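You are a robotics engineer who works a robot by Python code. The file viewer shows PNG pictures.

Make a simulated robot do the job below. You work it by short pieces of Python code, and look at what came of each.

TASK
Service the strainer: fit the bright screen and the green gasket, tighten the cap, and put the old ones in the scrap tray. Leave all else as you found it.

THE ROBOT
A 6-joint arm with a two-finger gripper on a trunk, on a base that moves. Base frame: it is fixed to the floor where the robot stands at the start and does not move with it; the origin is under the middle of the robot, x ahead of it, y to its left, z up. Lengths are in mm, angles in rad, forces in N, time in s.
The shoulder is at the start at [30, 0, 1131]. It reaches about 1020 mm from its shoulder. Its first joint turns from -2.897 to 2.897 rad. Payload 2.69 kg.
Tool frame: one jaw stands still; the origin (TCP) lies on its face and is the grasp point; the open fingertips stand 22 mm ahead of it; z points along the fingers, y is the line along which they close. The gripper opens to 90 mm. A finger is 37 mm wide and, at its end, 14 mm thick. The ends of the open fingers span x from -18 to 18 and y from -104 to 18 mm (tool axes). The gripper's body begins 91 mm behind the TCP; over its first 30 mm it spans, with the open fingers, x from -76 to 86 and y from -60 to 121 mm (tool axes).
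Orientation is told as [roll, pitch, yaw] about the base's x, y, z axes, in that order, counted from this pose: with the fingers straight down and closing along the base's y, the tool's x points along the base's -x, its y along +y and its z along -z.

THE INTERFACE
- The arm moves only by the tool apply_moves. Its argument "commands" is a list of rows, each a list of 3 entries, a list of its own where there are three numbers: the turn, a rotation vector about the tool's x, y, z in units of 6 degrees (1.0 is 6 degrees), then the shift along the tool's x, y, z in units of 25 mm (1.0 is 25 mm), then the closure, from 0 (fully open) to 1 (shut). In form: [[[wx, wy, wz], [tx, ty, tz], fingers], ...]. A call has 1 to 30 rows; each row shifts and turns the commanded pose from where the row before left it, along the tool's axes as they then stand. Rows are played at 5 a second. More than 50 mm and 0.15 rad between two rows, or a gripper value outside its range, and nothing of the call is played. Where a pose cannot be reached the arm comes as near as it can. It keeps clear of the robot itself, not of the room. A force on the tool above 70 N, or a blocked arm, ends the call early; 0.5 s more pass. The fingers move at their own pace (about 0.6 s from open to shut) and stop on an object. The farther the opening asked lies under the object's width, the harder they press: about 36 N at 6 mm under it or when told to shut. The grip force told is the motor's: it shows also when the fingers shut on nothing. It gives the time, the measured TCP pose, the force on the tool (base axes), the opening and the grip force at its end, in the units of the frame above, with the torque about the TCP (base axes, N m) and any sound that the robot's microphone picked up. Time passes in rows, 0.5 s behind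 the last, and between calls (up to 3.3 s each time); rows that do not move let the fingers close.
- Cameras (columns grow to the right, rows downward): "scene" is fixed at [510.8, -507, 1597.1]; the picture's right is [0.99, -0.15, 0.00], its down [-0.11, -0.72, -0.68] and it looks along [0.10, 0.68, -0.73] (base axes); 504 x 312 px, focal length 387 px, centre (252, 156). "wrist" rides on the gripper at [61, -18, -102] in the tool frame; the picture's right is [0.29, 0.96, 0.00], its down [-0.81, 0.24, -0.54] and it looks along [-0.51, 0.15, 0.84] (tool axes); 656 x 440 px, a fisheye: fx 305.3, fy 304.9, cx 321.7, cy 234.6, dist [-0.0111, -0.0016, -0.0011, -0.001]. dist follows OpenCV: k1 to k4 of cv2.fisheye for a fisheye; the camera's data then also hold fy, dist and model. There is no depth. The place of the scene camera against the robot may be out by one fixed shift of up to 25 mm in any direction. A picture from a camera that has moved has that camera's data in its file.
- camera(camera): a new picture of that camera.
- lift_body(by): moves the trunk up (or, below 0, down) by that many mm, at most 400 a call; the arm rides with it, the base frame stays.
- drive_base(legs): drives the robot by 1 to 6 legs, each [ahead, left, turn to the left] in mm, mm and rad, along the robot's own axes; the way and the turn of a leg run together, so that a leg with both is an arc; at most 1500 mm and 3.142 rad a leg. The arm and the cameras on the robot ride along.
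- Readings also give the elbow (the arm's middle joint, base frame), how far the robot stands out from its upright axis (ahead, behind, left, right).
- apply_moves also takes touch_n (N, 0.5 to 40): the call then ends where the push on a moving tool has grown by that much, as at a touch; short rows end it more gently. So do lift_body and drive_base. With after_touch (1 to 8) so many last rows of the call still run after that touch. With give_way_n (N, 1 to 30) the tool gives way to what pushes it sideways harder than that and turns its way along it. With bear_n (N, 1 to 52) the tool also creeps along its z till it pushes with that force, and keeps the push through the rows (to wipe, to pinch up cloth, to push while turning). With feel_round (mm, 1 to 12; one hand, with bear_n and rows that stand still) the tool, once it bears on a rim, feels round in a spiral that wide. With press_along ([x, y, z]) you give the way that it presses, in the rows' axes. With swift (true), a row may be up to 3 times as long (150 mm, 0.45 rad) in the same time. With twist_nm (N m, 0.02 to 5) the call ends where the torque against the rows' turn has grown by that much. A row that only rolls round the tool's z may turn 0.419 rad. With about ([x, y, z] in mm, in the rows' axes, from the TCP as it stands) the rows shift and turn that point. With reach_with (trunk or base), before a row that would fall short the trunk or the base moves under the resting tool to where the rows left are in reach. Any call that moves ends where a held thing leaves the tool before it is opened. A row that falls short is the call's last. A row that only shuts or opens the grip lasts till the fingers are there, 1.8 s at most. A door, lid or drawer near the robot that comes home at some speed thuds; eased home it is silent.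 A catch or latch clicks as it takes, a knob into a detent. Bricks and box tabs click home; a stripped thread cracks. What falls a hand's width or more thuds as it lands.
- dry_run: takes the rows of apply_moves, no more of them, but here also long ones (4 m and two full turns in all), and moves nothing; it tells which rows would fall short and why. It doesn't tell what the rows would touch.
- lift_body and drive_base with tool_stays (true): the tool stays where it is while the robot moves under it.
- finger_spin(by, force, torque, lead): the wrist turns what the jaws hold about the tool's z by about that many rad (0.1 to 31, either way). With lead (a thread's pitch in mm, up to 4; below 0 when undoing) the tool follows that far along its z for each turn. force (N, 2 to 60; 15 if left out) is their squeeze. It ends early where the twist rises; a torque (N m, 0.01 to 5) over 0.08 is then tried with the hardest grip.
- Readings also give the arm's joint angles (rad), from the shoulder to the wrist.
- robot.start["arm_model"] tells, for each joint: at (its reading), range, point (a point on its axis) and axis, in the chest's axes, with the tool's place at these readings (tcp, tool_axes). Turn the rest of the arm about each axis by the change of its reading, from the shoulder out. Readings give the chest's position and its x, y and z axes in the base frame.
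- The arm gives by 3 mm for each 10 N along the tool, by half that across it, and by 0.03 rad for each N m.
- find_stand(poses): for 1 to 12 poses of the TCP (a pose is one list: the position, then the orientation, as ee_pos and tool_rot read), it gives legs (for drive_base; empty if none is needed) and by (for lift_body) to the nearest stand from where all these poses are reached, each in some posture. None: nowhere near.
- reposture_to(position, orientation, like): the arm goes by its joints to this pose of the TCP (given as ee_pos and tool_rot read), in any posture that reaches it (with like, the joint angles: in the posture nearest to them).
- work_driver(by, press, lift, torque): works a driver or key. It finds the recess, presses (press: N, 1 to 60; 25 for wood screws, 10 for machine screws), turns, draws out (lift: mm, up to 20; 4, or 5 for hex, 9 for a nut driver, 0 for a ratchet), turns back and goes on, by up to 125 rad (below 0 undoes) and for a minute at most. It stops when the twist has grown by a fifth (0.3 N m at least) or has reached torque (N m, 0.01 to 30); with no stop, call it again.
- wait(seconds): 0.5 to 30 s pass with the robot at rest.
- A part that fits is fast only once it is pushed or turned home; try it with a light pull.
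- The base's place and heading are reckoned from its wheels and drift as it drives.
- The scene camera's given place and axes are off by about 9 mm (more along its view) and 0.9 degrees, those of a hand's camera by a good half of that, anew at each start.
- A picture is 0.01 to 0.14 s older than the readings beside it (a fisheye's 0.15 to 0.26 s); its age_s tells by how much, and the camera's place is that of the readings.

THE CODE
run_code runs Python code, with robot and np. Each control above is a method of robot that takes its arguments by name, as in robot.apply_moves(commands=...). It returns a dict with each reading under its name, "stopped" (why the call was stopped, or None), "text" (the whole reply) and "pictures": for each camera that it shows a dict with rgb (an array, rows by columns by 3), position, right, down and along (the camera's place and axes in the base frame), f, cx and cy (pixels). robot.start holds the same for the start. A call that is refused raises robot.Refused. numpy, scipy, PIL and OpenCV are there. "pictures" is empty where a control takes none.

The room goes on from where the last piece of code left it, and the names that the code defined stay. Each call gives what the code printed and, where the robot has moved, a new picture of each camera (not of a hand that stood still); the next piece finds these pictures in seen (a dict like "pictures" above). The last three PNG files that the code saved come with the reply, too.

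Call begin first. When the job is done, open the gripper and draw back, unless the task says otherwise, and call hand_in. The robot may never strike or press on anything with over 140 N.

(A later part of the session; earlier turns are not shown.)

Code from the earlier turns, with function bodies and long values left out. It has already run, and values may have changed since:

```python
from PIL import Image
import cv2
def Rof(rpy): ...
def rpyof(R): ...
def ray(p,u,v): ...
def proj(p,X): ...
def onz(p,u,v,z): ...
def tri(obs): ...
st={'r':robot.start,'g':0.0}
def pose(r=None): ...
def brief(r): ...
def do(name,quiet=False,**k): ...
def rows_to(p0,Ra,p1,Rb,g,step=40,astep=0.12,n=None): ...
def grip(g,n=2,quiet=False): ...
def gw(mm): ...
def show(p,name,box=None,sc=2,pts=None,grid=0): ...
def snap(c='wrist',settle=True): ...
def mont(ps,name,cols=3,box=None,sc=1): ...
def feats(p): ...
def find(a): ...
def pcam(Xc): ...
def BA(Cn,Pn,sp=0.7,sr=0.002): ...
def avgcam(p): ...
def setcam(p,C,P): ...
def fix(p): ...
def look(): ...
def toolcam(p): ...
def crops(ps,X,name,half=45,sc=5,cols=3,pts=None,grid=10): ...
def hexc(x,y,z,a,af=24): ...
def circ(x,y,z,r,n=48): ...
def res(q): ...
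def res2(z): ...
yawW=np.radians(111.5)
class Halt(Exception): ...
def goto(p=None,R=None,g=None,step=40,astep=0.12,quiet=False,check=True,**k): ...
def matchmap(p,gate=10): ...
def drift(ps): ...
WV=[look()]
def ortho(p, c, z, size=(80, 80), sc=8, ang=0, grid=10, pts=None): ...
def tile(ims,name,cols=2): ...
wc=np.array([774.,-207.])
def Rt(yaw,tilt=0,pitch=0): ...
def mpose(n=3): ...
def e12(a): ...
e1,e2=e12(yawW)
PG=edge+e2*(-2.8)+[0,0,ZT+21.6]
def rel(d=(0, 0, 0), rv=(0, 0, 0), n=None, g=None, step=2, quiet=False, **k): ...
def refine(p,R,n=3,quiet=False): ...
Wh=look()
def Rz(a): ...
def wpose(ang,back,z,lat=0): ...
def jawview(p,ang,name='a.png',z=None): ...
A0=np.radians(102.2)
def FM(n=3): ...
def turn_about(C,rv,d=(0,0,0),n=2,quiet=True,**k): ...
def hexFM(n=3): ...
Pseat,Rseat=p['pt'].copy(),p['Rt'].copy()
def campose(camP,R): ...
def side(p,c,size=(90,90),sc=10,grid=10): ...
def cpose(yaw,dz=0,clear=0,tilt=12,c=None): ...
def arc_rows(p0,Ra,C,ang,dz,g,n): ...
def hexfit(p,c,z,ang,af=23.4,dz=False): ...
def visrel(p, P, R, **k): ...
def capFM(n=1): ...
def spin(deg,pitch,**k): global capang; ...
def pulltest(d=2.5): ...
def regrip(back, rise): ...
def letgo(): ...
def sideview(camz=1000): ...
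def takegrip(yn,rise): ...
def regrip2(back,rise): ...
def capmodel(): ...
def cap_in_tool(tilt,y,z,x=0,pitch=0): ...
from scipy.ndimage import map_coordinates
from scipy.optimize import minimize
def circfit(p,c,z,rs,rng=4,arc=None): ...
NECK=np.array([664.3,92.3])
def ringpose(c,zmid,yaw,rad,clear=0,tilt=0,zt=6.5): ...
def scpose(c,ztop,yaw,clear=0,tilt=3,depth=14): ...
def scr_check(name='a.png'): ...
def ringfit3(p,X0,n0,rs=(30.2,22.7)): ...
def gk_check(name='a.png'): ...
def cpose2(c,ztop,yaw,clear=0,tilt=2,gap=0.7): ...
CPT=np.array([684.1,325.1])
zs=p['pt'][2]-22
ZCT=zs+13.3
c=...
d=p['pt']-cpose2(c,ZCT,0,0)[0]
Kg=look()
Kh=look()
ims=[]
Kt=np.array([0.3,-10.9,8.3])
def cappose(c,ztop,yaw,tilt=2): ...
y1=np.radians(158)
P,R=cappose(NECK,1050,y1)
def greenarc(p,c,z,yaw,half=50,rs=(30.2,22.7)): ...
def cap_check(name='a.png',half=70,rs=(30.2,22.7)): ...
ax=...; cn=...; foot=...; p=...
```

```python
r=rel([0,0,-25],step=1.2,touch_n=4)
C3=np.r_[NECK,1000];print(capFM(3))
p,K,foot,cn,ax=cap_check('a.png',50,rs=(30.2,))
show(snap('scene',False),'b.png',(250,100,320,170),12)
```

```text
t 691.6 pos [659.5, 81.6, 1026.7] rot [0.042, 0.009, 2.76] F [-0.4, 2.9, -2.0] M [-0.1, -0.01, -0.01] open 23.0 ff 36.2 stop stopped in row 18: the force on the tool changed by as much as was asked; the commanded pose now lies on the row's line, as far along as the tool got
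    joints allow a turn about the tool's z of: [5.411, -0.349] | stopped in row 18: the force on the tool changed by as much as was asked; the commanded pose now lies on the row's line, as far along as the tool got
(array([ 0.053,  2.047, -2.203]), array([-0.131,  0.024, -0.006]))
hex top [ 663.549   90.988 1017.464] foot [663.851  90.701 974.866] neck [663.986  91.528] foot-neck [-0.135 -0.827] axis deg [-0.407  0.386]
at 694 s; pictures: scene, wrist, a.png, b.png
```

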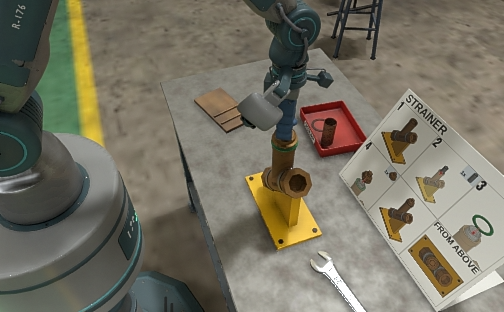

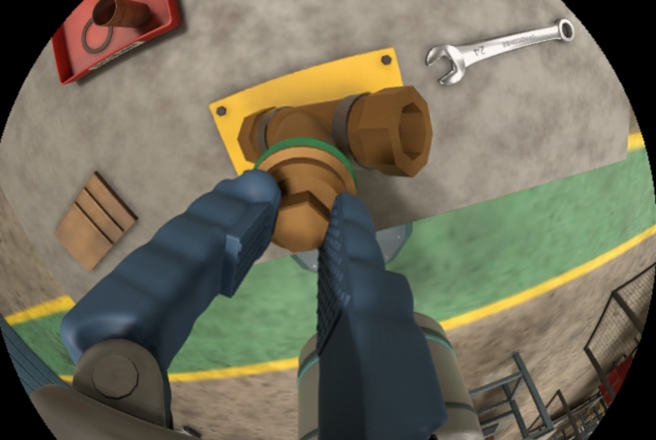

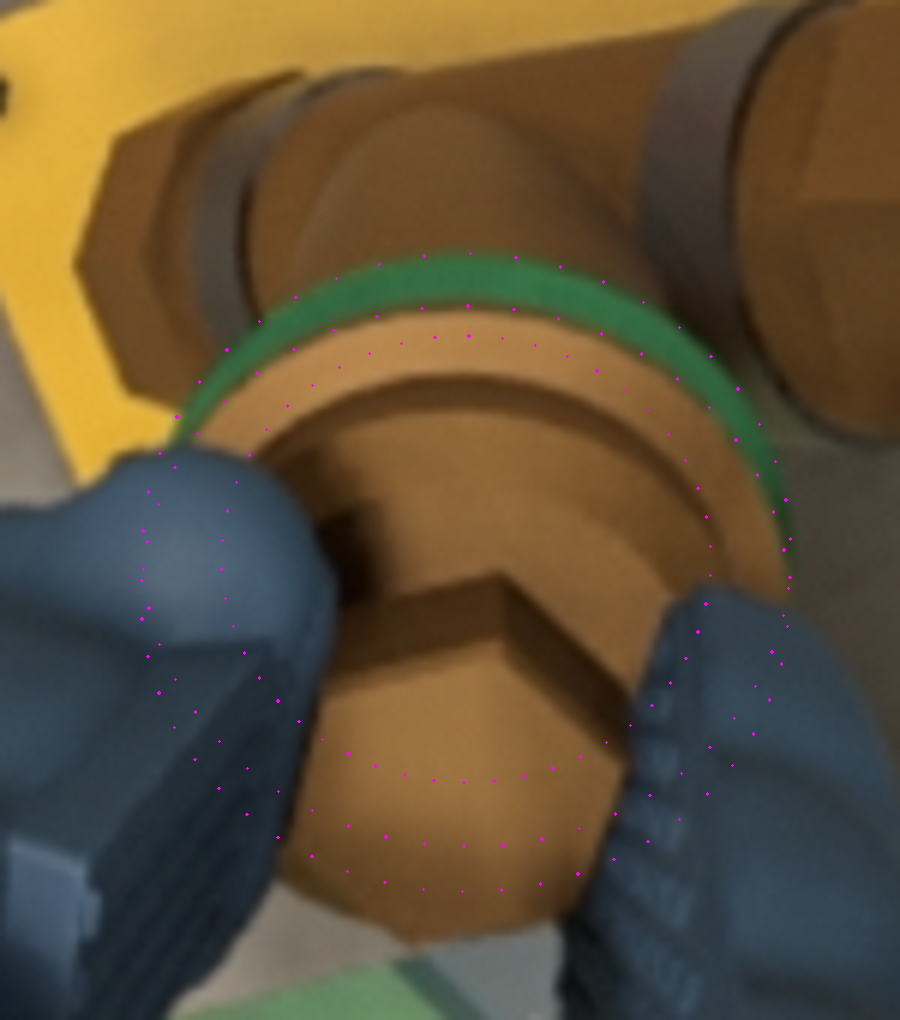

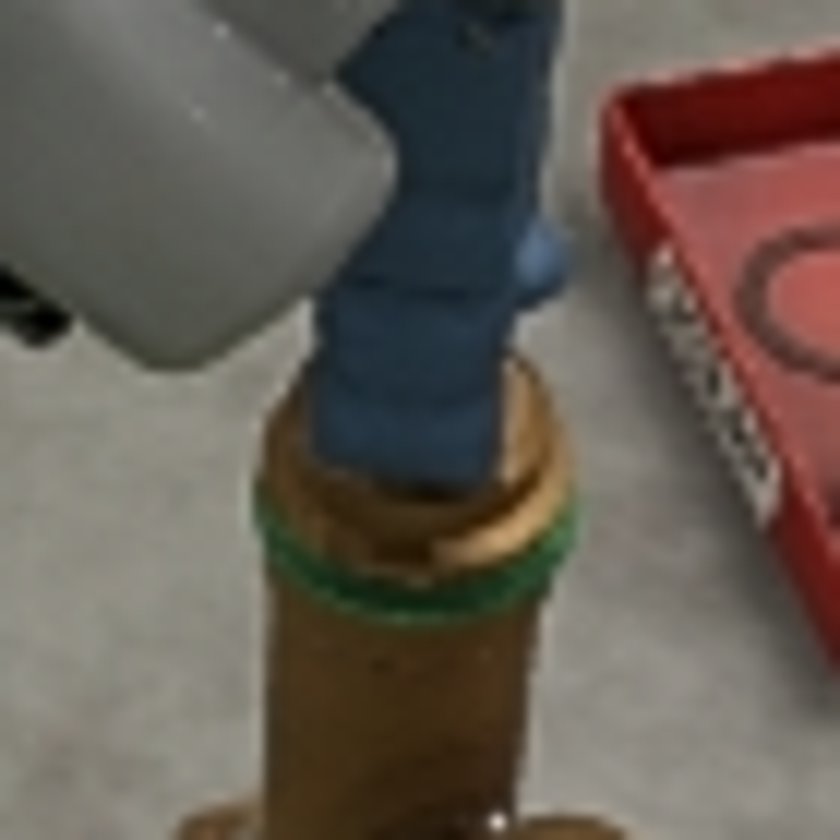

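```python
rel([0,0.9,0],n=1,quiet=True)
for i in range(6):
    rel([0,0,-1.0],n=2,quiet=True);F,M=capFM(2);print(st['r']['ee_pos'],F,M)
    if F[2]>3:break
p,K,foot,cn,ax=cap_check('a.png',50,rs=(30.2,))
```

```text
[659.5, 81.6, 1026.7] [-0.3   -1.58   0.605] [-0.074  0.01   0.004]
[659.5, 81.6, 1026.7] [-1.08  -1.96   3.365] [-0.089  0.017 -0.022]
hex top [ 663.525   90.984 1017.456] foot [663.79   90.666 974.858] neck [663.9    91.377] foot-neck [-0.11  -0.711] axis deg [-0.356  0.428]
at 698 s; pictures: scene, wrist, a.png
```

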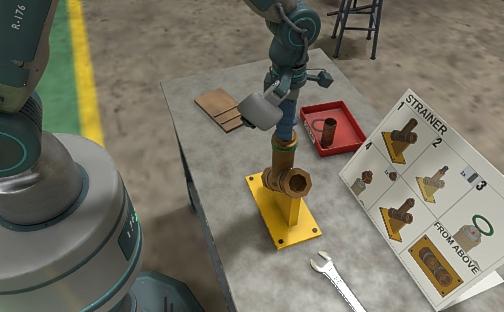

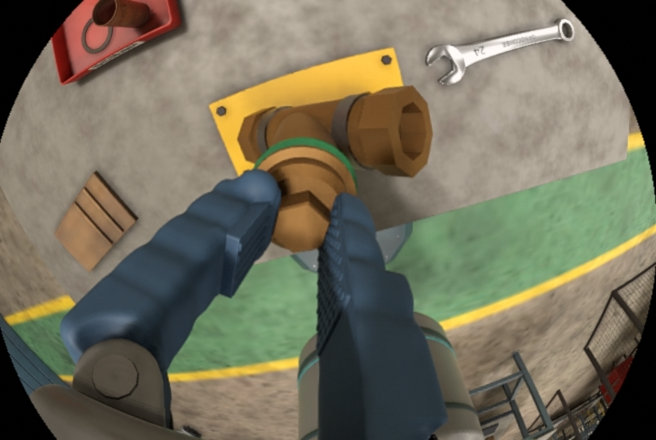

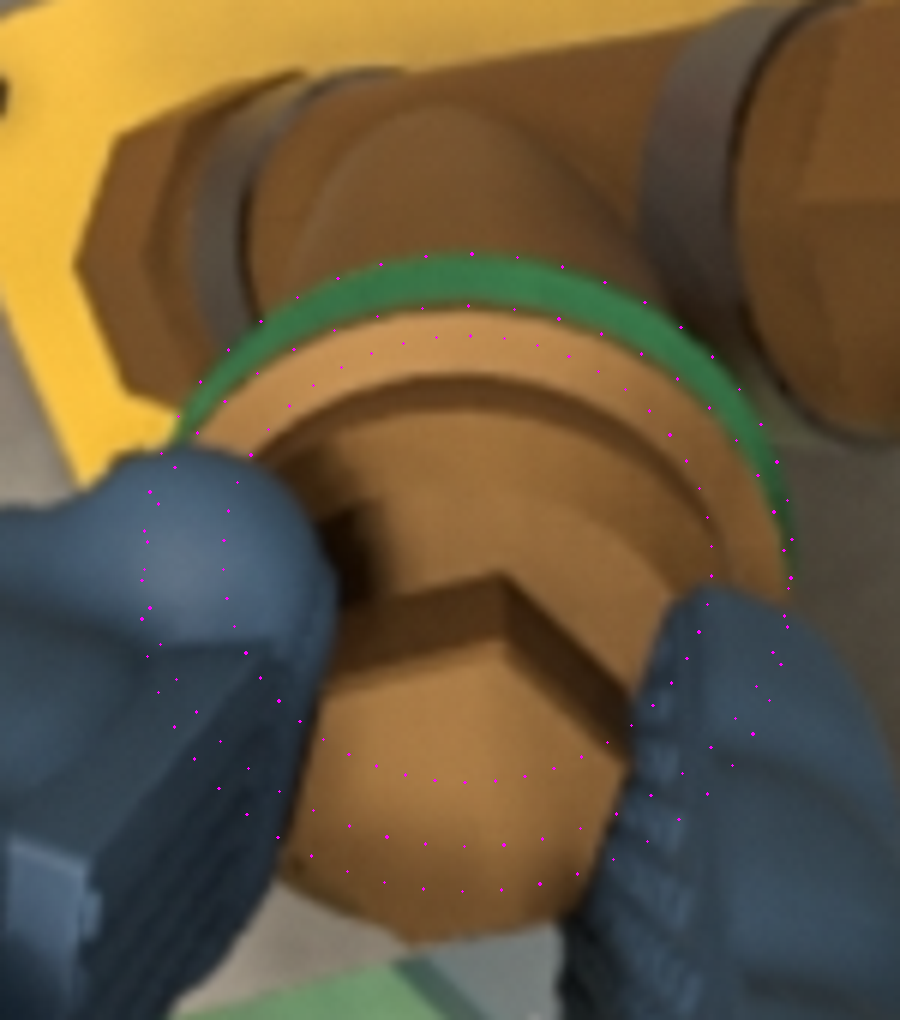

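```python
C3=np.r_[663.6,91.5,1000];capang=0.0
for i in range(8):
    r,F,M=spin(-30,2.0)
    if r['stopped'] or np.linalg.norm(F)>20 or abs(M[2])>0.35:break
p,K,foot,cn,ax=cap_check('a.png',50,rs=(30.2,))
```

```text
cap -30 yaw 128.3 z 1025.3 F [-2.43 -1.28  3.62] M [ 0.006 -0.029  0.024] open 22.7 None []
cap -60 yaw 98.3 z 1026.2 F [-2.41 -1.56  2.86] M [ 0.039 -0.073  0.035] open 22.7 None []
cap -90 yaw 68.4 z 1024.5 F [-3.05  1.95  0.53] M [-0.235 -0.079  0.064] open 22.7 None []
cap -120 yaw 38.2 z 1025.4 F [-4.31  0.4   3.38] M [-0.011 -0.176  0.065] open 22.7 None []
cap -150 yaw 7.9 z 1024.5 F [-6.22  0.5   3.55] M [ 0.014 -0.207  0.032] open 23.4 None []
cap -180 yaw -21.8 z 1025.2 F [-3.38  1.06  3.47] M [-0.259 -0.086  0.06 ] open 22.7 None []
cap -210 yaw -51.9 z 1024.2 F [-3.57 -1.28  1.08] M [0.109 0.084 0.073] open 23.0 None []
cap -240 yaw -81.7 z 1025.3 F [-5.28 -1.37  0.93] M [ 0.036 -0.203  0.023] open 23.0 None []
hex top [ 663.798   91.918 1016.113] foot [663.906  92.416 973.516] neck [663.552  92.592] foot-neck [ 0.354 -0.176] axis deg [-0.145 -0.67 ]
at 711 s; pictures: scene, wrist, a.png
```

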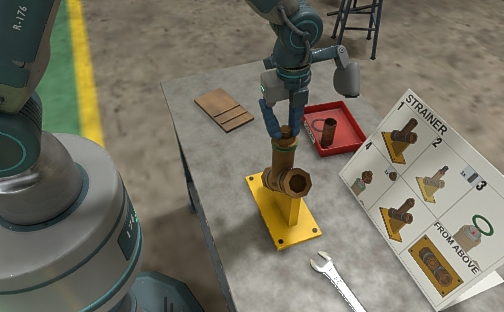

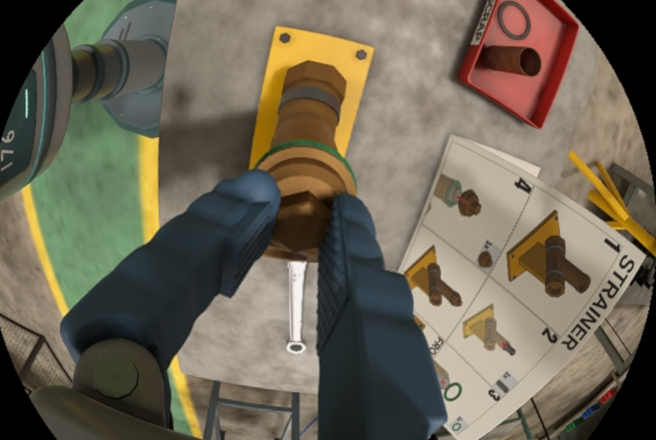

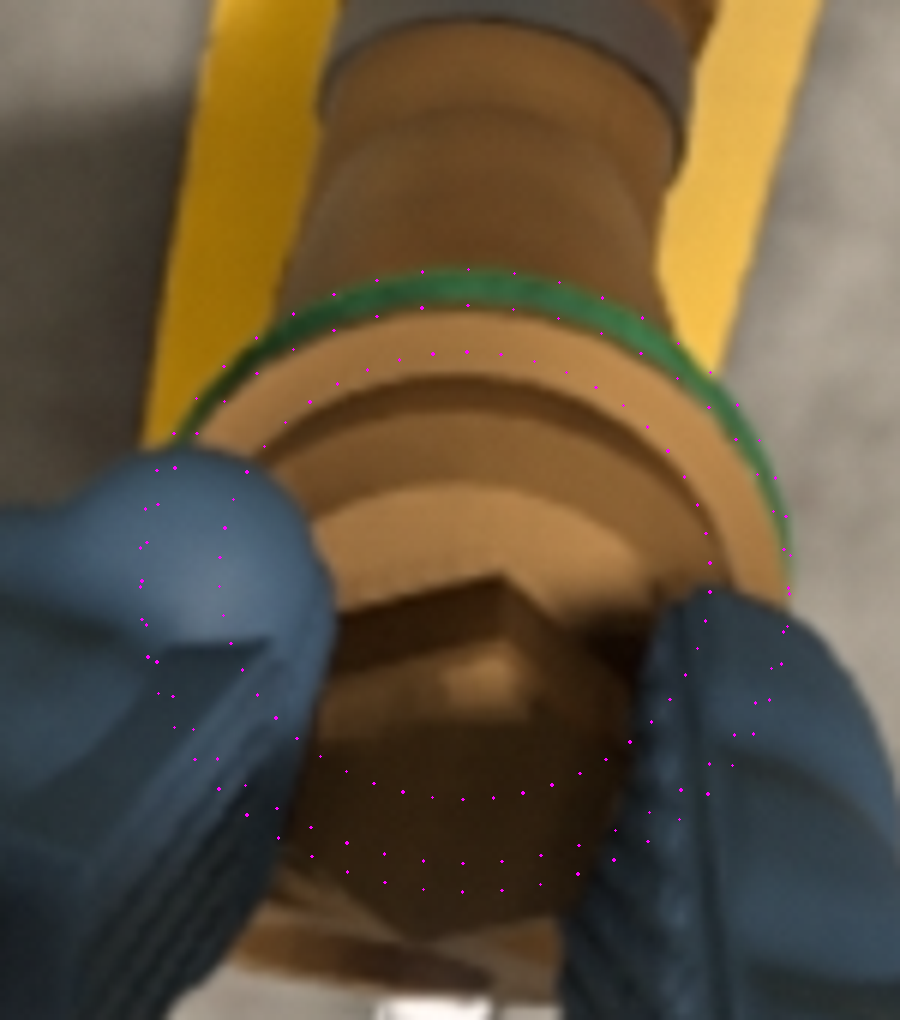

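```python
dF,F=pulltest(3.5)
rel([0,0,-2.5],n=2,quiet=True)
assert F[2]<-4
CAP=np.array([663.1,91.7]);C3=np.r_[CAP,1003]
done=False
for k in range(3):
    regrip2(240,(1080+capang)/180+0.8)
    for i in range(6):
        r,F,M=spin(-40,2.0)
        if r['stopped'] or np.linalg.norm(F)>22 or M[2]>0.25:done=True;break
    if done:break
```

```text
pull: F [-5.34 -1.    1.83] -> [-4.79 -0.97 -5.62] dz 0.0
grip 23.7 (array([-0.08, -2.  ,  1.13]), array([-0.072,  0.002,  0.017]))
cap -280 yaw 118.1 z 1025.4 F [-1.66 -0.61  0.97] M [-0.01  -0.089 -0.002] open 23.7 None []
cap -320 yaw 78.1 z 1024.9 F [-0.38  1.51  0.7 ] M [-0.012 -0.052 -0.023] open 23.7 None []
cap -360 yaw 38.2 z 1024.8 F [2.69 0.82 0.7 ] M [-0.012  0.072  0.024] open 23.7 None []
cap -400 yaw -1.8 z 1024.8 F [4.2  3.93 0.95] M [-0.067  0.071  0.033] open 23.7 None []
cap -440 yaw -41.8 z 1025.0 F [2.09 0.28 0.87] M [ 0.009  0.01  -0.061] open 23.7 None []
cap -480 yaw -81.7 z 1024.0 F [3.12 0.88 0.02] M [0.002 0.095 0.027] open 23.7 None []
grip 23.7 (array([0.79, 0.45, 0.58]), array([-0.076,  0.1  ,  0.046]))
cap -520 yaw 118.1 z 1023.4 F [ 0.93 -1.75  0.51] M [ 0.044 -0.027 -0.032] open 23.7 None []
cap -560 yaw 78.1 z 1023.3 F [-3.98 -0.26  1.25] M [-0.043 -0.389  0.048] open 23.7 None []
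cap -600 yaw 38.2 z 1023.2 F [-1.38 -1.07  1.15] M [-0.079 -0.211 -0.062] open 23.7 None []
cap -640 yaw -1.8 z 1022.3 F [-2.58  0.16  0.86] M [-0.264 -0.03   0.017] open 23.7 None []
cap -680 yaw -41.9 z 1021.7 F [-3.64 -2.32  1.26] M [ 0.063 -0.078 -0.051] open 23.7 None []
cap -720 yaw -82.0 z 1022.9 F [-4.72  2.26 -0.3 ] M [-0.145  0.109 -0.016] open 23.7 None []
grip 23.7 (array([0.66, 1.73, 0.46]), array([-0.058,  0.104,  0.051]))
cap -760 yaw 118.0 z 1021.8 F [-0.7   3.08  0.03] M [ 0.002 -0.053  0.011] open 23.7 None []
cap -800 yaw 78.0 z 1021.8 F [1.42 3.79 0.31] M [-0.061 -0.041 -0.023] open 23.7 None []
cap -839 yaw 38.0 z 1022.6 F [4.42 5.5  0.1 ] M [-0.147  0.107  0.027] open 23.7 None []
cap -879 yaw -1.9 z 1022.8 F [5.2  5.67 0.  ] M [-0.132  0.063  0.017] open 23.7 None []
cap -920 yaw -42.3 z 1021.4 F [ 2.78  8.49 -0.32] M [-0.188 -0.037  0.048] open 23.7 None []
cap -959 yaw -82.0 z 1020.4 F [4.74 8.76 0.28] M [-0.172  0.13   0.006] open 23.7 None []
at 797 s; pictures: scene, wrist
```

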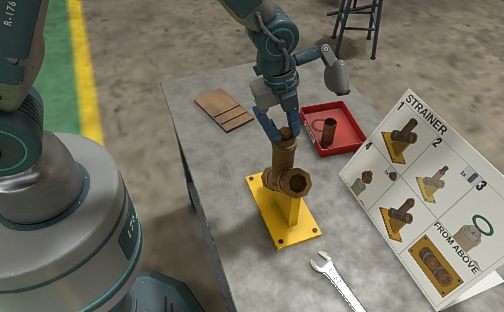

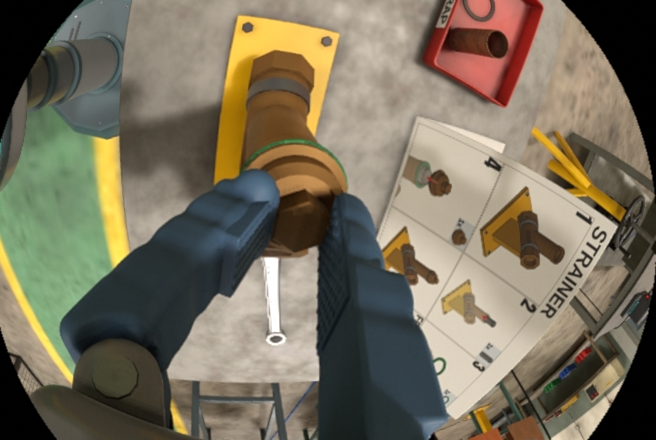

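```python
CAP=np.array([663.3,92.1]);C3=np.r_[CAP,1003]
regrip2(240,(1080+capang)/180+0.6)
for i in range(24):
    r,F,M=spin(-10,2.0)
    if r['stopped'] or np.linalg.norm(F)>22 or M[2]>0.45:break
```

```text
grip 23.0 (array([ 0.01, -2.13,  0.85]), array([-0.087,  0.083,  0.018]))
cap -969 yaw 148.1 z 1019.8 F [-3.74 -3.27  0.02] M [ 0.015 -0.203  0.053] open 22.9 None []
cap -979 yaw 138.0 z 1022.0 F [-1.76 -2.47  3.5 ] M [0.155 0.107 0.013] open 22.9 None []
cap -989 yaw 127.9 z 1022.7 F [-2.36 -2.45  0.84] M [ 0.123 -0.01  -0.007] open 22.9 None []
cap -999 yaw 117.9 z 1020.8 F [-1.02 -1.5   0.79] M [0.164 0.039 0.06 ] open 22.9 None []
cap -1009 yaw 107.9 z 1021.2 F [-0.53 -2.24  0.94] M [-0.153 -0.05  -0.008] open 22.9 None []
cap -1018 yaw 98.0 z 1021.5 F [-1.86 -1.86  1.03] M [-0.038 -0.055  0.013] open 22.9 None []
cap -1028 yaw 88.2 z 1021.9 F [ 1.95 -3.32  0.4 ] M [0.053 0.    0.167] open 22.9 None []
cap -1038 yaw 78.3 z 1022.6 F [ 2.31 -1.4  -0.12] M [0.077 0.004 0.269] open 23.2 None []
cap -1047 yaw 68.5 z 1021.4 F [ 3.6   0.44 -0.11] M [ 0.011 -0.145  0.37 ] open 23.8 None []
cap -1057 yaw 58.7 z 1021.0 F [ 0.68 -0.98  0.8 ] M [-0.009 -0.121  0.565] open 24.0 None []
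at 825 s; pictures: scene, wrist
```

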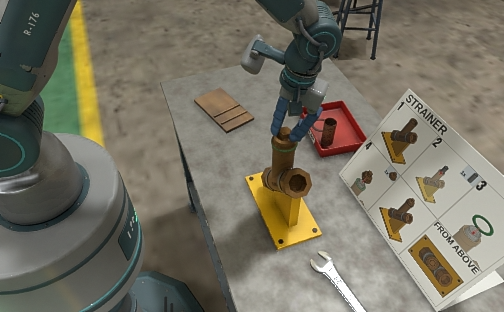

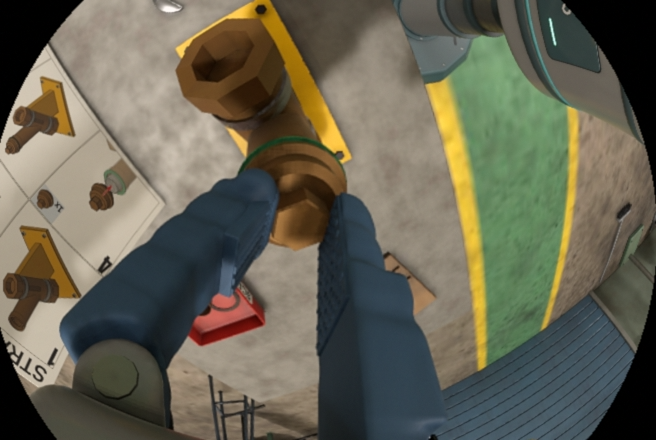

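```python
spin(3,2.0)
letgo()
HV=[]
for yaw in (1.0,0.0):
    R=Rt(yaw);goto(np.r_[CAP,1010]-R@np.array([20,-45,60]),R,g=0,quiet=True);HV.append(look())
for q in HV:
    c,a=hexfit(q,CAP,1010,np.radians(62));print(c,np.degrees(a))
tile([ortho(q,CAP,1010,(70,70),10,np.radians(62),pts=hexc(*CAP,1010,np.radians(62),23.4)) for q in HV],'a.png')
goto([740,-200,1090],Rt(yawW),quiet=True)
goto([760,-215,850],Rt(yawW),quiet=True)
WV2=[look()]
goto([722,-110,830],Rt(yawW),quiet=True);WV2.append(look())
tile([ortho(q,wc,749.3,(310,70),5,yawW) for q in (WV[5],*WV2)],'b.png',1)
```

```text
cap -1055 yaw 60.7 z 1021.0 F [3.22 0.24 0.61] M [0.048 0.033 0.004] open 23.5 None []
[664.148  92.326] 61.887193931035505
[664.651  92.568] 61.77044936674085
at 843 s; pictures: scene, wrist, a.png, b.png
```

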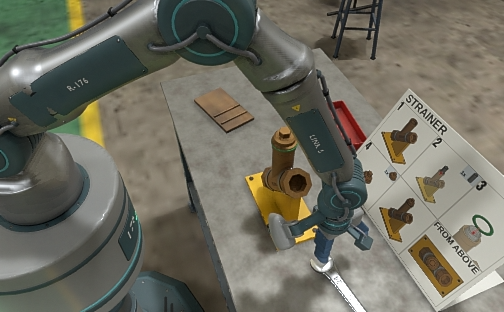

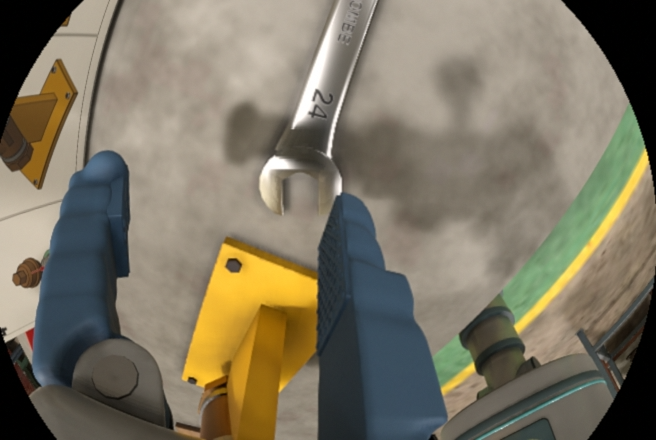

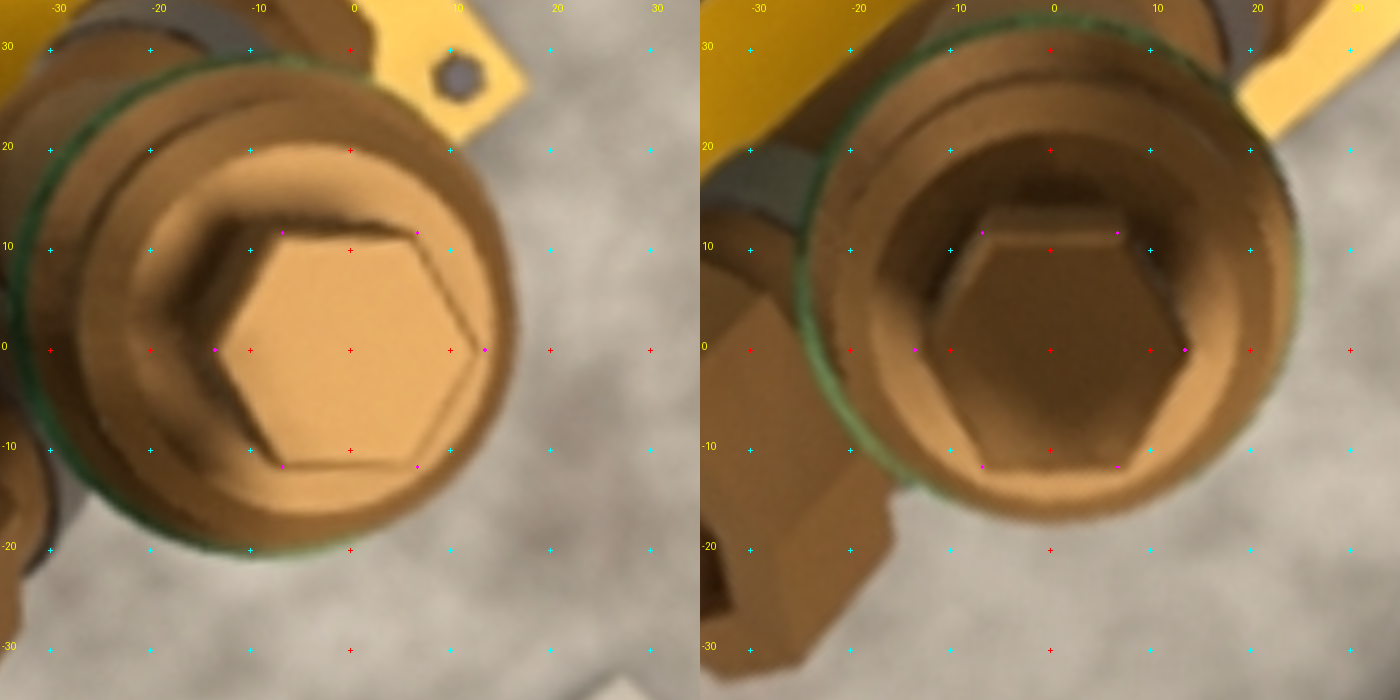

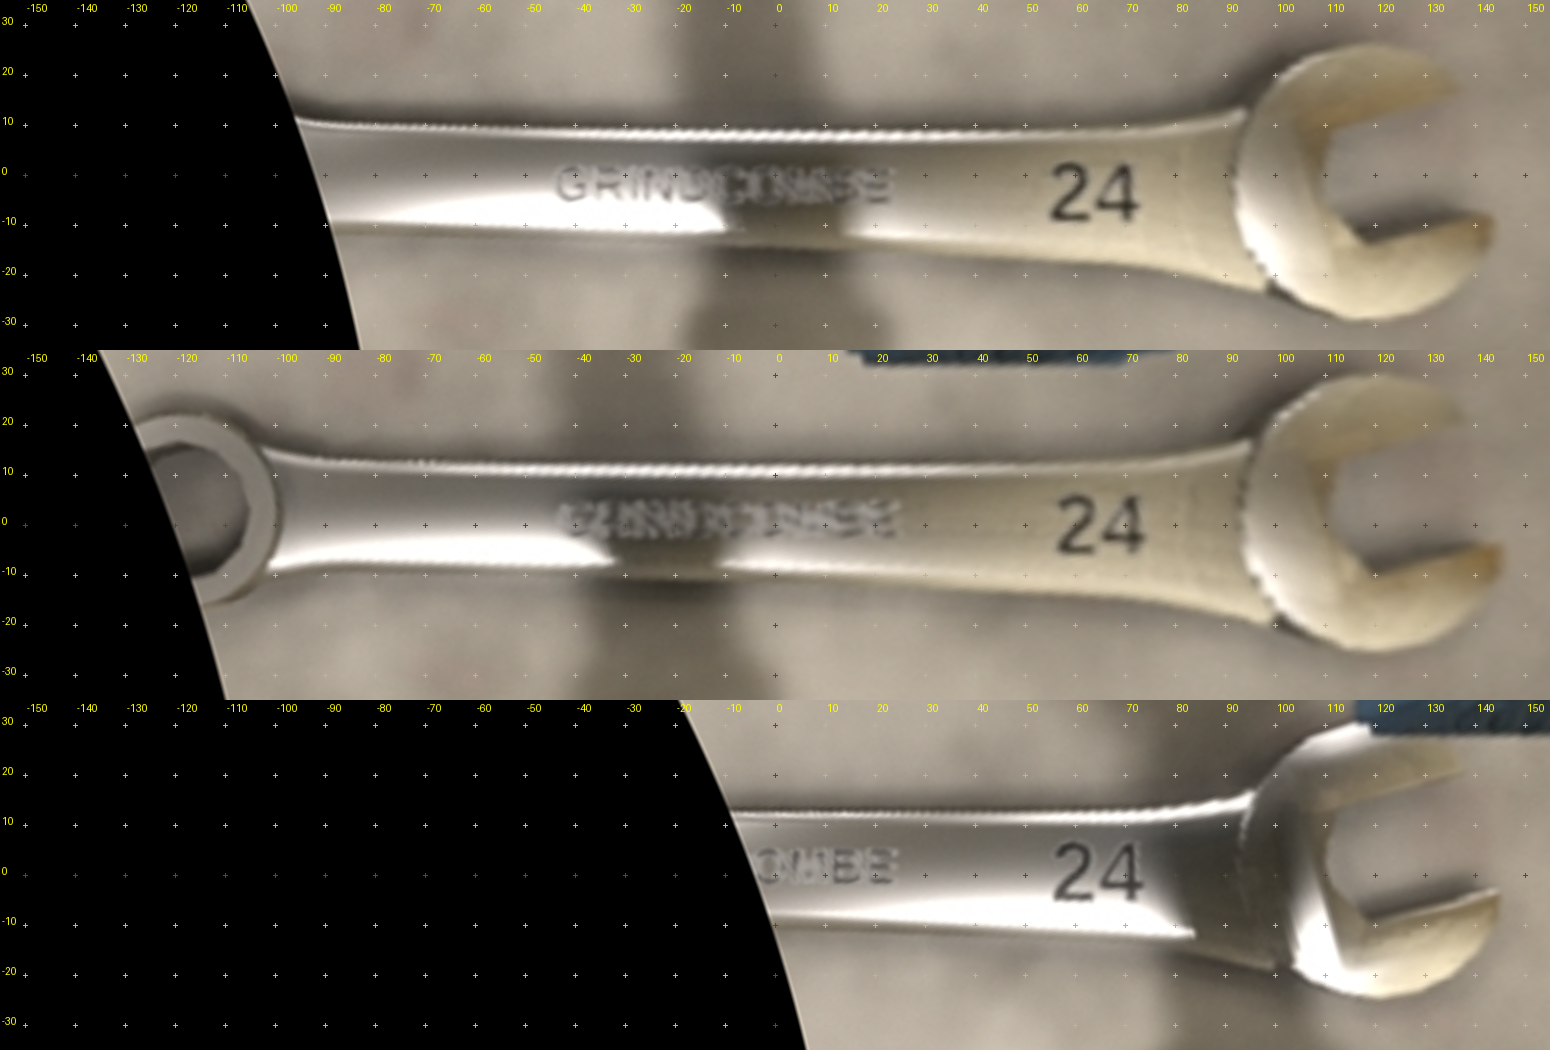

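```python
PG2=PG+2.9*e2+1.5*e1;RG=Rt(np.radians(110.9),13)
goto(PG2+e2*3+[0,0,55],RG,g=gw(30),quiet=True)
goto(PG2+e2*3+[0,0,18],RG,step=10,quiet=True)
p=look();r=visrel(p,PG2+e2*2.5+[0,0,7],RG,step=2,touch_n=3,quiet=True)
r=rel([0,0,-8],step=1,touch_n=2.5)
p=look();d=p['pt']-PG2;print(d,d@e2,d@e1)
ortho(p,PG2[:2],749.3,(120,70),7,yawW).save('a.png')
if abs(d[2]-2.6)<2.5:
    rel(-(d@e2-0.6)*e2+[0,0,0.5],n=3,quiet=True)
    rel([0,0,-1.2],n=3,g=gw(25),quiet=True)
    rel([0,0,-1.0],n=2,g=gw(21),quiet=True)
    grip(1,4)
    Wg2=look()
    rel([0,0,30],n=6,quiet=True);print(FM(1))
    Wh2=look();ims=[]
    for q in (Wh,Wh2):
        show(q,'b.png',(270,20,410,150),4,None,10);ims.append(Image.open('b.png').copy())
    for q in (Wh,Wh2):
        show(q,'b.png',(205,340,298,426),6,None,10);ims.append(Image.open('b.png').copy())
    tile(ims,'b.png',2)
```

```text
t 849.4 pos [783.3, -262.6, 765.5] rot [0.231, -0.001, 1.933] F [0.5, -0.4, 0.1] M [0.0, 0.01, 0.01] open 29.5 ff 0.1 stop stopped in row 6: the force on the tool changed by as much as was asked; the commanded pose now lies on the row's line, as far along as the tool got
    joints allow a turn about the tool's z of: [5.061, -0.698] | stopped in row 6: the force on the tool changed by as much as was asked; the commanded pose now lies on the row's line, as far along as the tool got
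[-1.241 -1.185  3.11 ] 1.5886829740522255 -0.6473252640367463
t 853.7 pos [783.2, -260.8, 763.1] rot [0.236, 0.002, 1.929] F [0.0, -0.7, 2.2] M [0.16, 0.14, -0.04] open 22.5 ff 34.6 stop None
    mean force: [-0.48, -0.69, 2.13] | joints allow a turn about the tool's z of: [5.061, -0.698]
(array([ 0.16,  0.18, -2.82]), array([-0.17, -0.05, -0.03]))
at 857 s; pictures: scene, wrist, a.png, b.png
```

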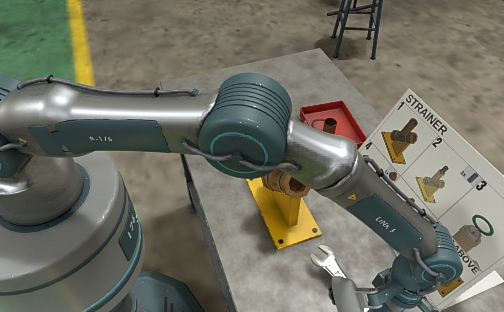

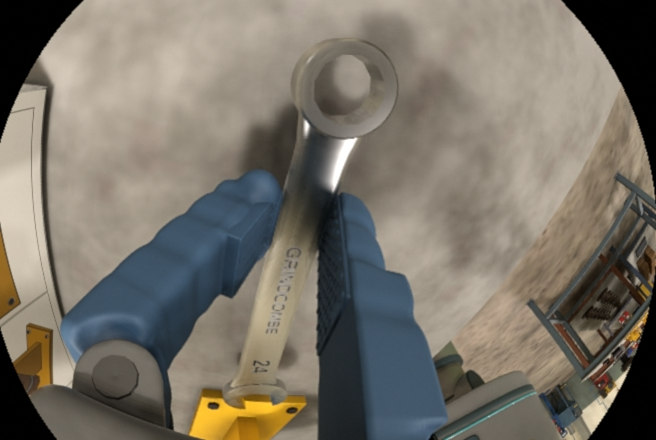

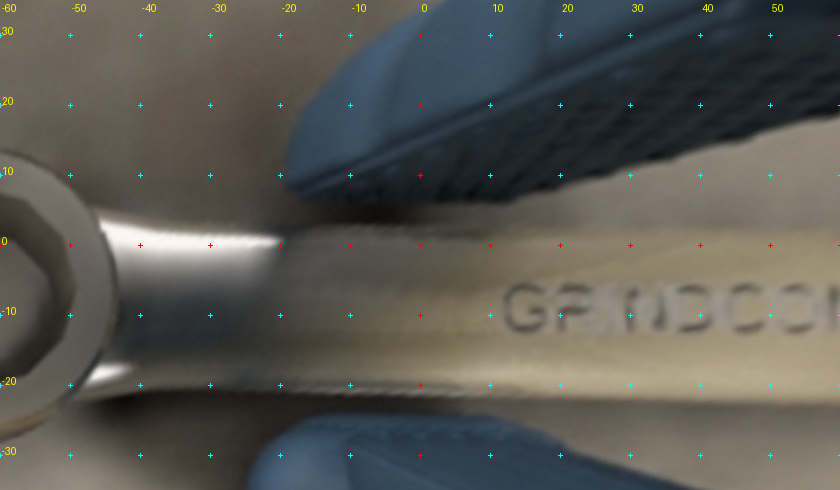

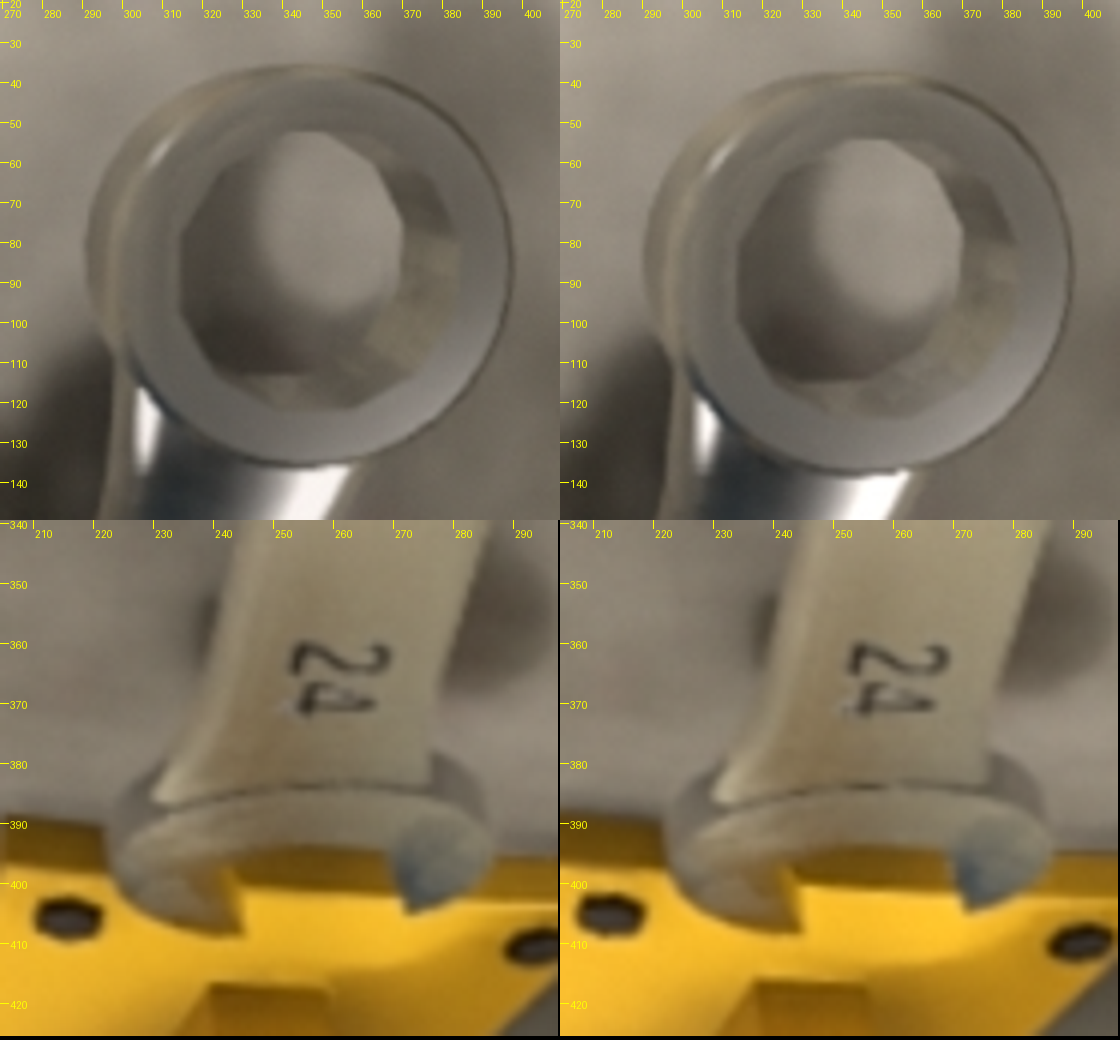

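```python
CAP=np.array([663.7,92.2]);C3=np.r_[CAP,1003];ZS=997.2
A1=np.radians(121.8);Q=Rz(A1-A0);j1,j2=e12(A1)
Ps2=C3+Q@(Pseat-C3)+[0,0,1.0];Rs2=Q@Rseat
goto(pose()[0]*[1,1,0]+[0,0,1075],quiet=True)
goto(Ps2-45*j1+[0,0,50],Rs2,quiet=True)
goto(Ps2-45*j1+[0,0,0],Rs2,step=10,quiet=True)
p=look();visrel(p,Ps2-33*j1,Rs2,step=3,quiet=True)
p=look();jawview(p,A1);print(Rz(A1).T@(p['pt']-Ps2))
```

```text
seat rel hex (along,lat,z over shoulder) [-34.345   3.371   3.486] rot [ 1.375 -0.319 -0.499]
[-31.954  -0.298   0.365]
at 864 s; pictures: scene, wrist, a.png
```

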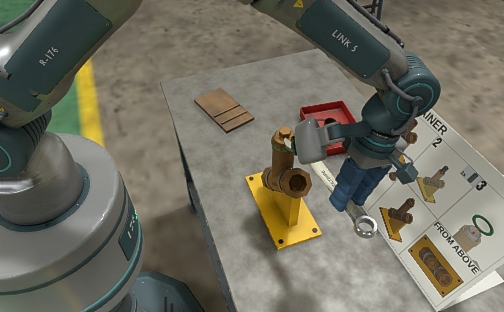

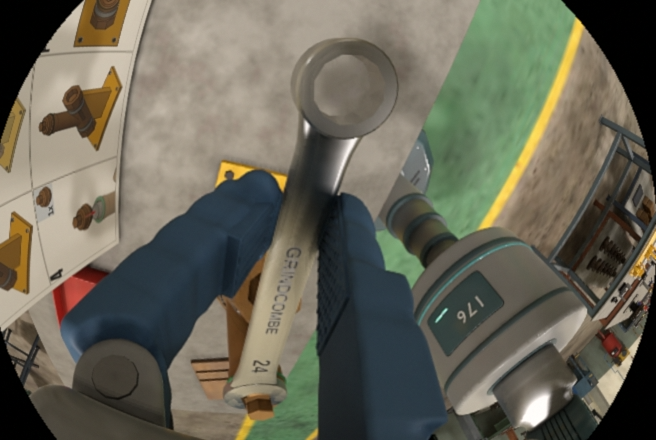

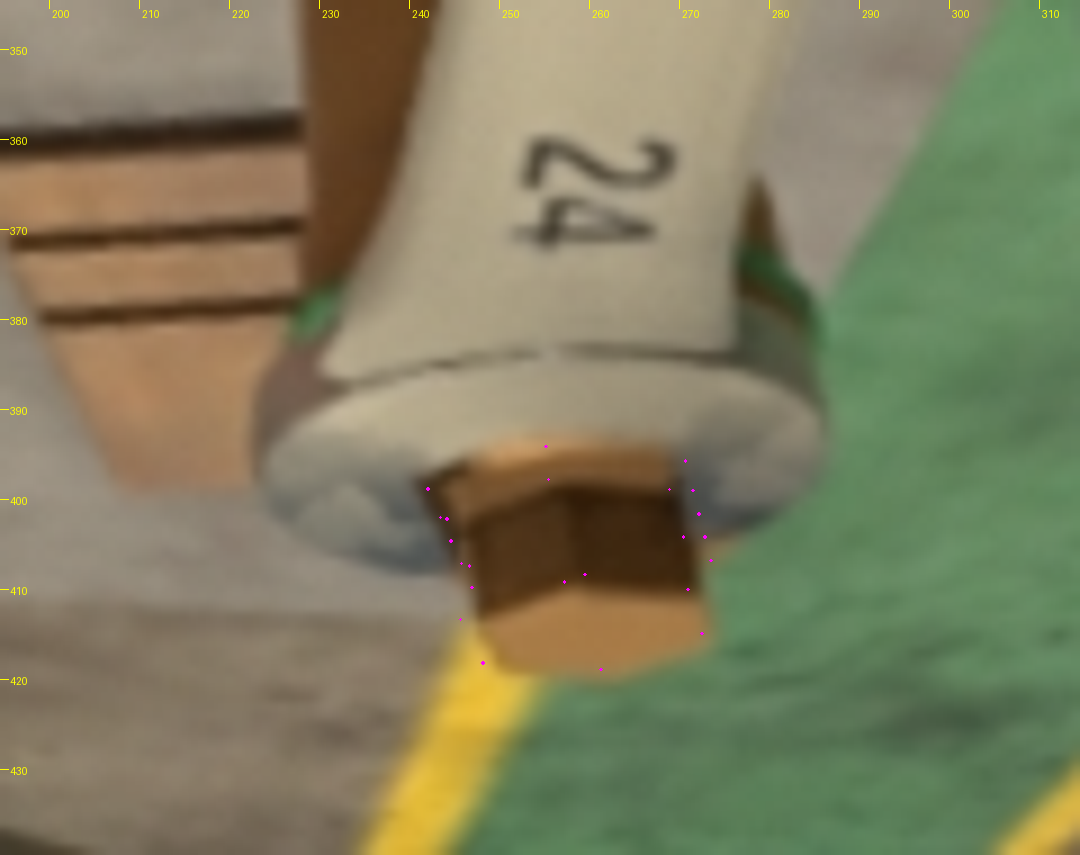

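```python
r=rel(35*j1,step=2,touch_n=7)
print(hexFM(2))
p=look();jawview(p,A1);print(Rz(A1).T@(p['pt']-Ps2))
```

```text
t 868.0 pos [711.5, -81.6, 1023.9] rot [0.255, 0.009, 1.859] F [2.0, -6.7, -2.4] M [-0.25, -0.06, -0.14] open 22.5 ff 34.4 stop None
    joints allow a turn about the tool's z of: [4.887, -1.047]
(array([ 2.5 , -6.48,  0.45]), array([-0.031, -0.003, -0.08 ]), array([0.027, 0.028, 0.046]))
seat rel hex (along,lat,z over shoulder) [-2.272  2.44   3.347] rot [ 1.213 -0.113 -0.744]
[ 0.41  -0.442  0.713]
at 870 s; pictures: scene, wrist, a.png
```

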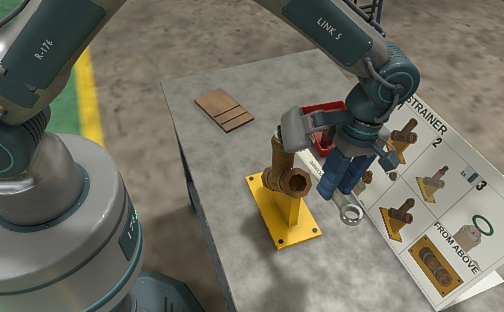

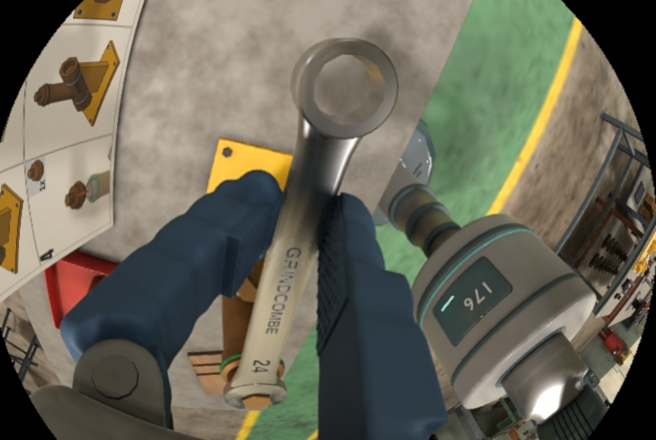

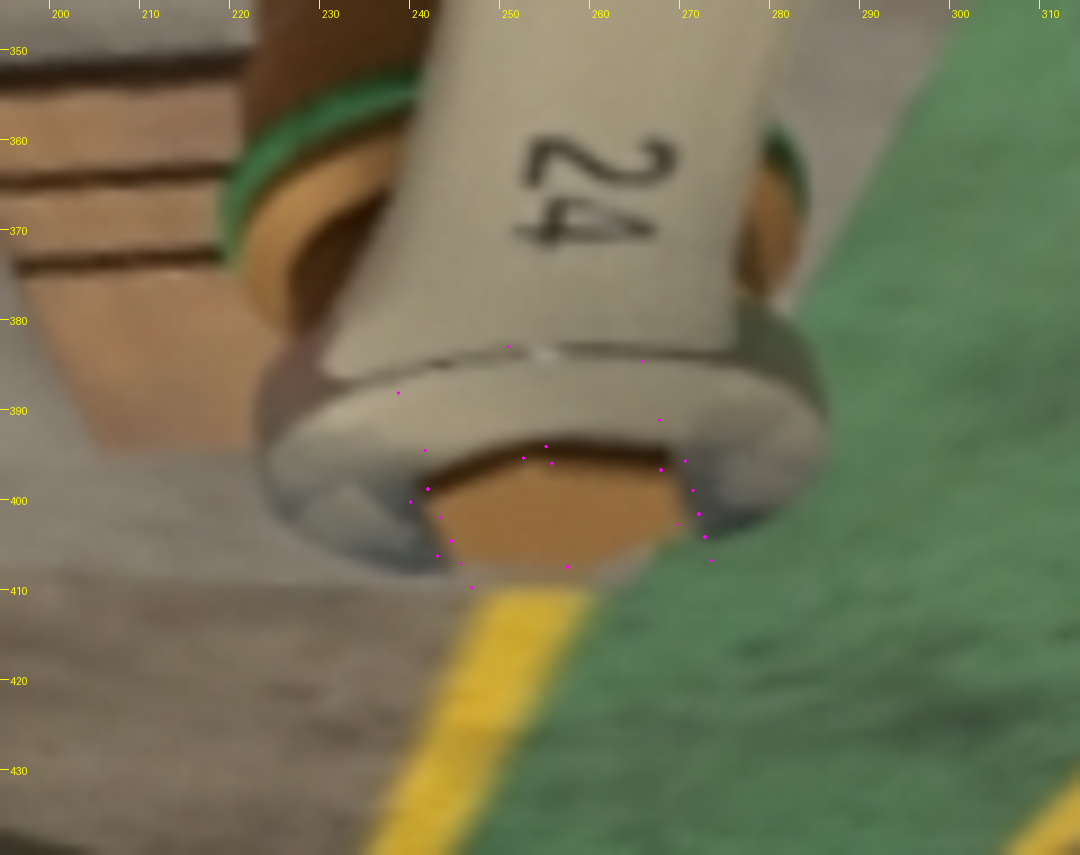

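```python
rel(-0.5*j1+[0,0,-0.7],n=1,quiet=True)
tot=0;TL=[]
def tstep(a):
    global tot
    r=turn_about(C3,[0,0,np.radians(-a)],n=3);tot+=a
    F,M,Mh=hexFM(2);TL.append((tot,Mh[2]))
    extra=[l for l in r['text'].split('\n') if l.split(':')[0] not in ('time','ee_pos','tool_rot','ft_force','moment','opening','finger_force','joint angles','elbow','trunk travel left (down, up)','robot x, y, heading','stands out','chest position','chest axes') and not l.startswith('joints allow')]
    print(tot,'yaw %.1f'%np.degrees(st['r']['tool_rot'][2]),'F',F,'Mh',Mh,st['r']['opening'],r['stopped'],extra)
    return r,F,Mh
for i in range(25):
    r,F,Mh=tstep(2)
    if r['stopped'] or Mh[2]>1.2 or np.linalg.norm(F)>25:break
p=look();jawview(p,A1-np.radians(tot))
```

```text
2 yaw 104.6 F [ 1.95 -6.93 -0.24] Mh [ 0.08  -0.033  0.111] 22.5 None []
4 yaw 102.2 F [ 2.445 -7.855  1.26 ] Mh [ 0.096 -0.07   0.157] 22.5 None []
6 yaw 100.2 F [ 2.895 -8.245  0.175] Mh [ 0.155 -0.078  0.173] 22.5 None []
8 yaw 98.4 F [ 1.65 -6.26 -0.06] Mh [ 0.047 -0.063  0.204] 22.5 None []
10 yaw 96.1 F [ 2.535 -7.46   0.03 ] Mh [ 0.078 -0.014  0.191] 22.5 None []
12 yaw 94.1 F [ 2.495 -6.355 -0.06 ] Mh [0.046 0.06  0.264] 22.5 None []
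14 yaw 92.2 F [ 1.425 -8.305  1.99 ] Mh [-0.019  0.027  0.166] 22.5 None []
16 yaw 90.2 F [ 1.995 -6.835  1.86 ] Mh [0.001 0.056 0.259] 22.5 None []
18 yaw 88.4 F [ 1.255 -5.74   2.02 ] Mh [-0.006  0.059  0.282] 22.5 None []
20 yaw 86.3 F [ 1.57  -8.085  0.885] Mh [0.007 0.077 0.262] 22.5 None []
22 yaw 84.1 F [ 2.31  -4.435  0.715] Mh [0.054 0.062 0.373] 22.5 None []
24 yaw 82.2 F [ 0.765 -6.495 -0.085] Mh [0.039 0.011 0.321] 22.5 None []
26 yaw 80.3 F [ 0.87  -5.24   0.765] Mh [ 0.079 -0.014  0.289] 22.5 None []
28 yaw 78.3 F [ 1.12  -6.76   0.255] Mh [-0.029  0.028  0.362] 22.5 None []
30 yaw 76.3 F [ 1.16 -4.6   0.38] Mh [ 0.01  -0.134  0.295] 22.0 None []
32 yaw 74.3 F [ 1.66  -3.6    0.235] Mh [0.096 0.04  0.492] 21.7 None []
34 yaw 72.1 F [ 1.885 -5.495  1.82 ] Mh [0.033 0.083 0.503] 22.0 None []
36 yaw 70.2 F [ 1.87  -5.065  1.525] Mh [0.03  0.132 0.582] 21.8 None []
38 yaw 68.3 F [ 1.755 -5.195  1.29 ] Mh [0.068 0.086 0.523] 22.6 None []
40 yaw 66.2 F [ 2.05  -5.045  0.285] Mh [0.064 0.034 0.595] 21.8 None []
42 yaw 64.2 F [ 1.275 -4.5   -0.64 ] Mh [ 0.079 -0.05   0.578] 21.9 None []
44 yaw 62.3 F [ 2.145 -3.625  0.73 ] Mh [-0.011  0.037  0.696] 22.1 None []
46 yaw 60.3 F [ 3.505 -3.04   0.945] Mh [0.033 0.093 0.749] 22.3 None []
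48 yaw 58.4 F [ 2.77  -3.625  0.485] Mh [0.019 0.016 0.794] 22.3 None []
50 yaw 56.4 F [ 3.585 -4.06   1.19 ] Mh [ 0.031 -0.032  0.92 ] 22.0 None []
seat rel hex (along,lat,z over shoulder) [-2.845  0.426  6.954] rot [ 1.26  -0.496 -0.788]
at 919 s; pictures: scene, wrist, a.png
```

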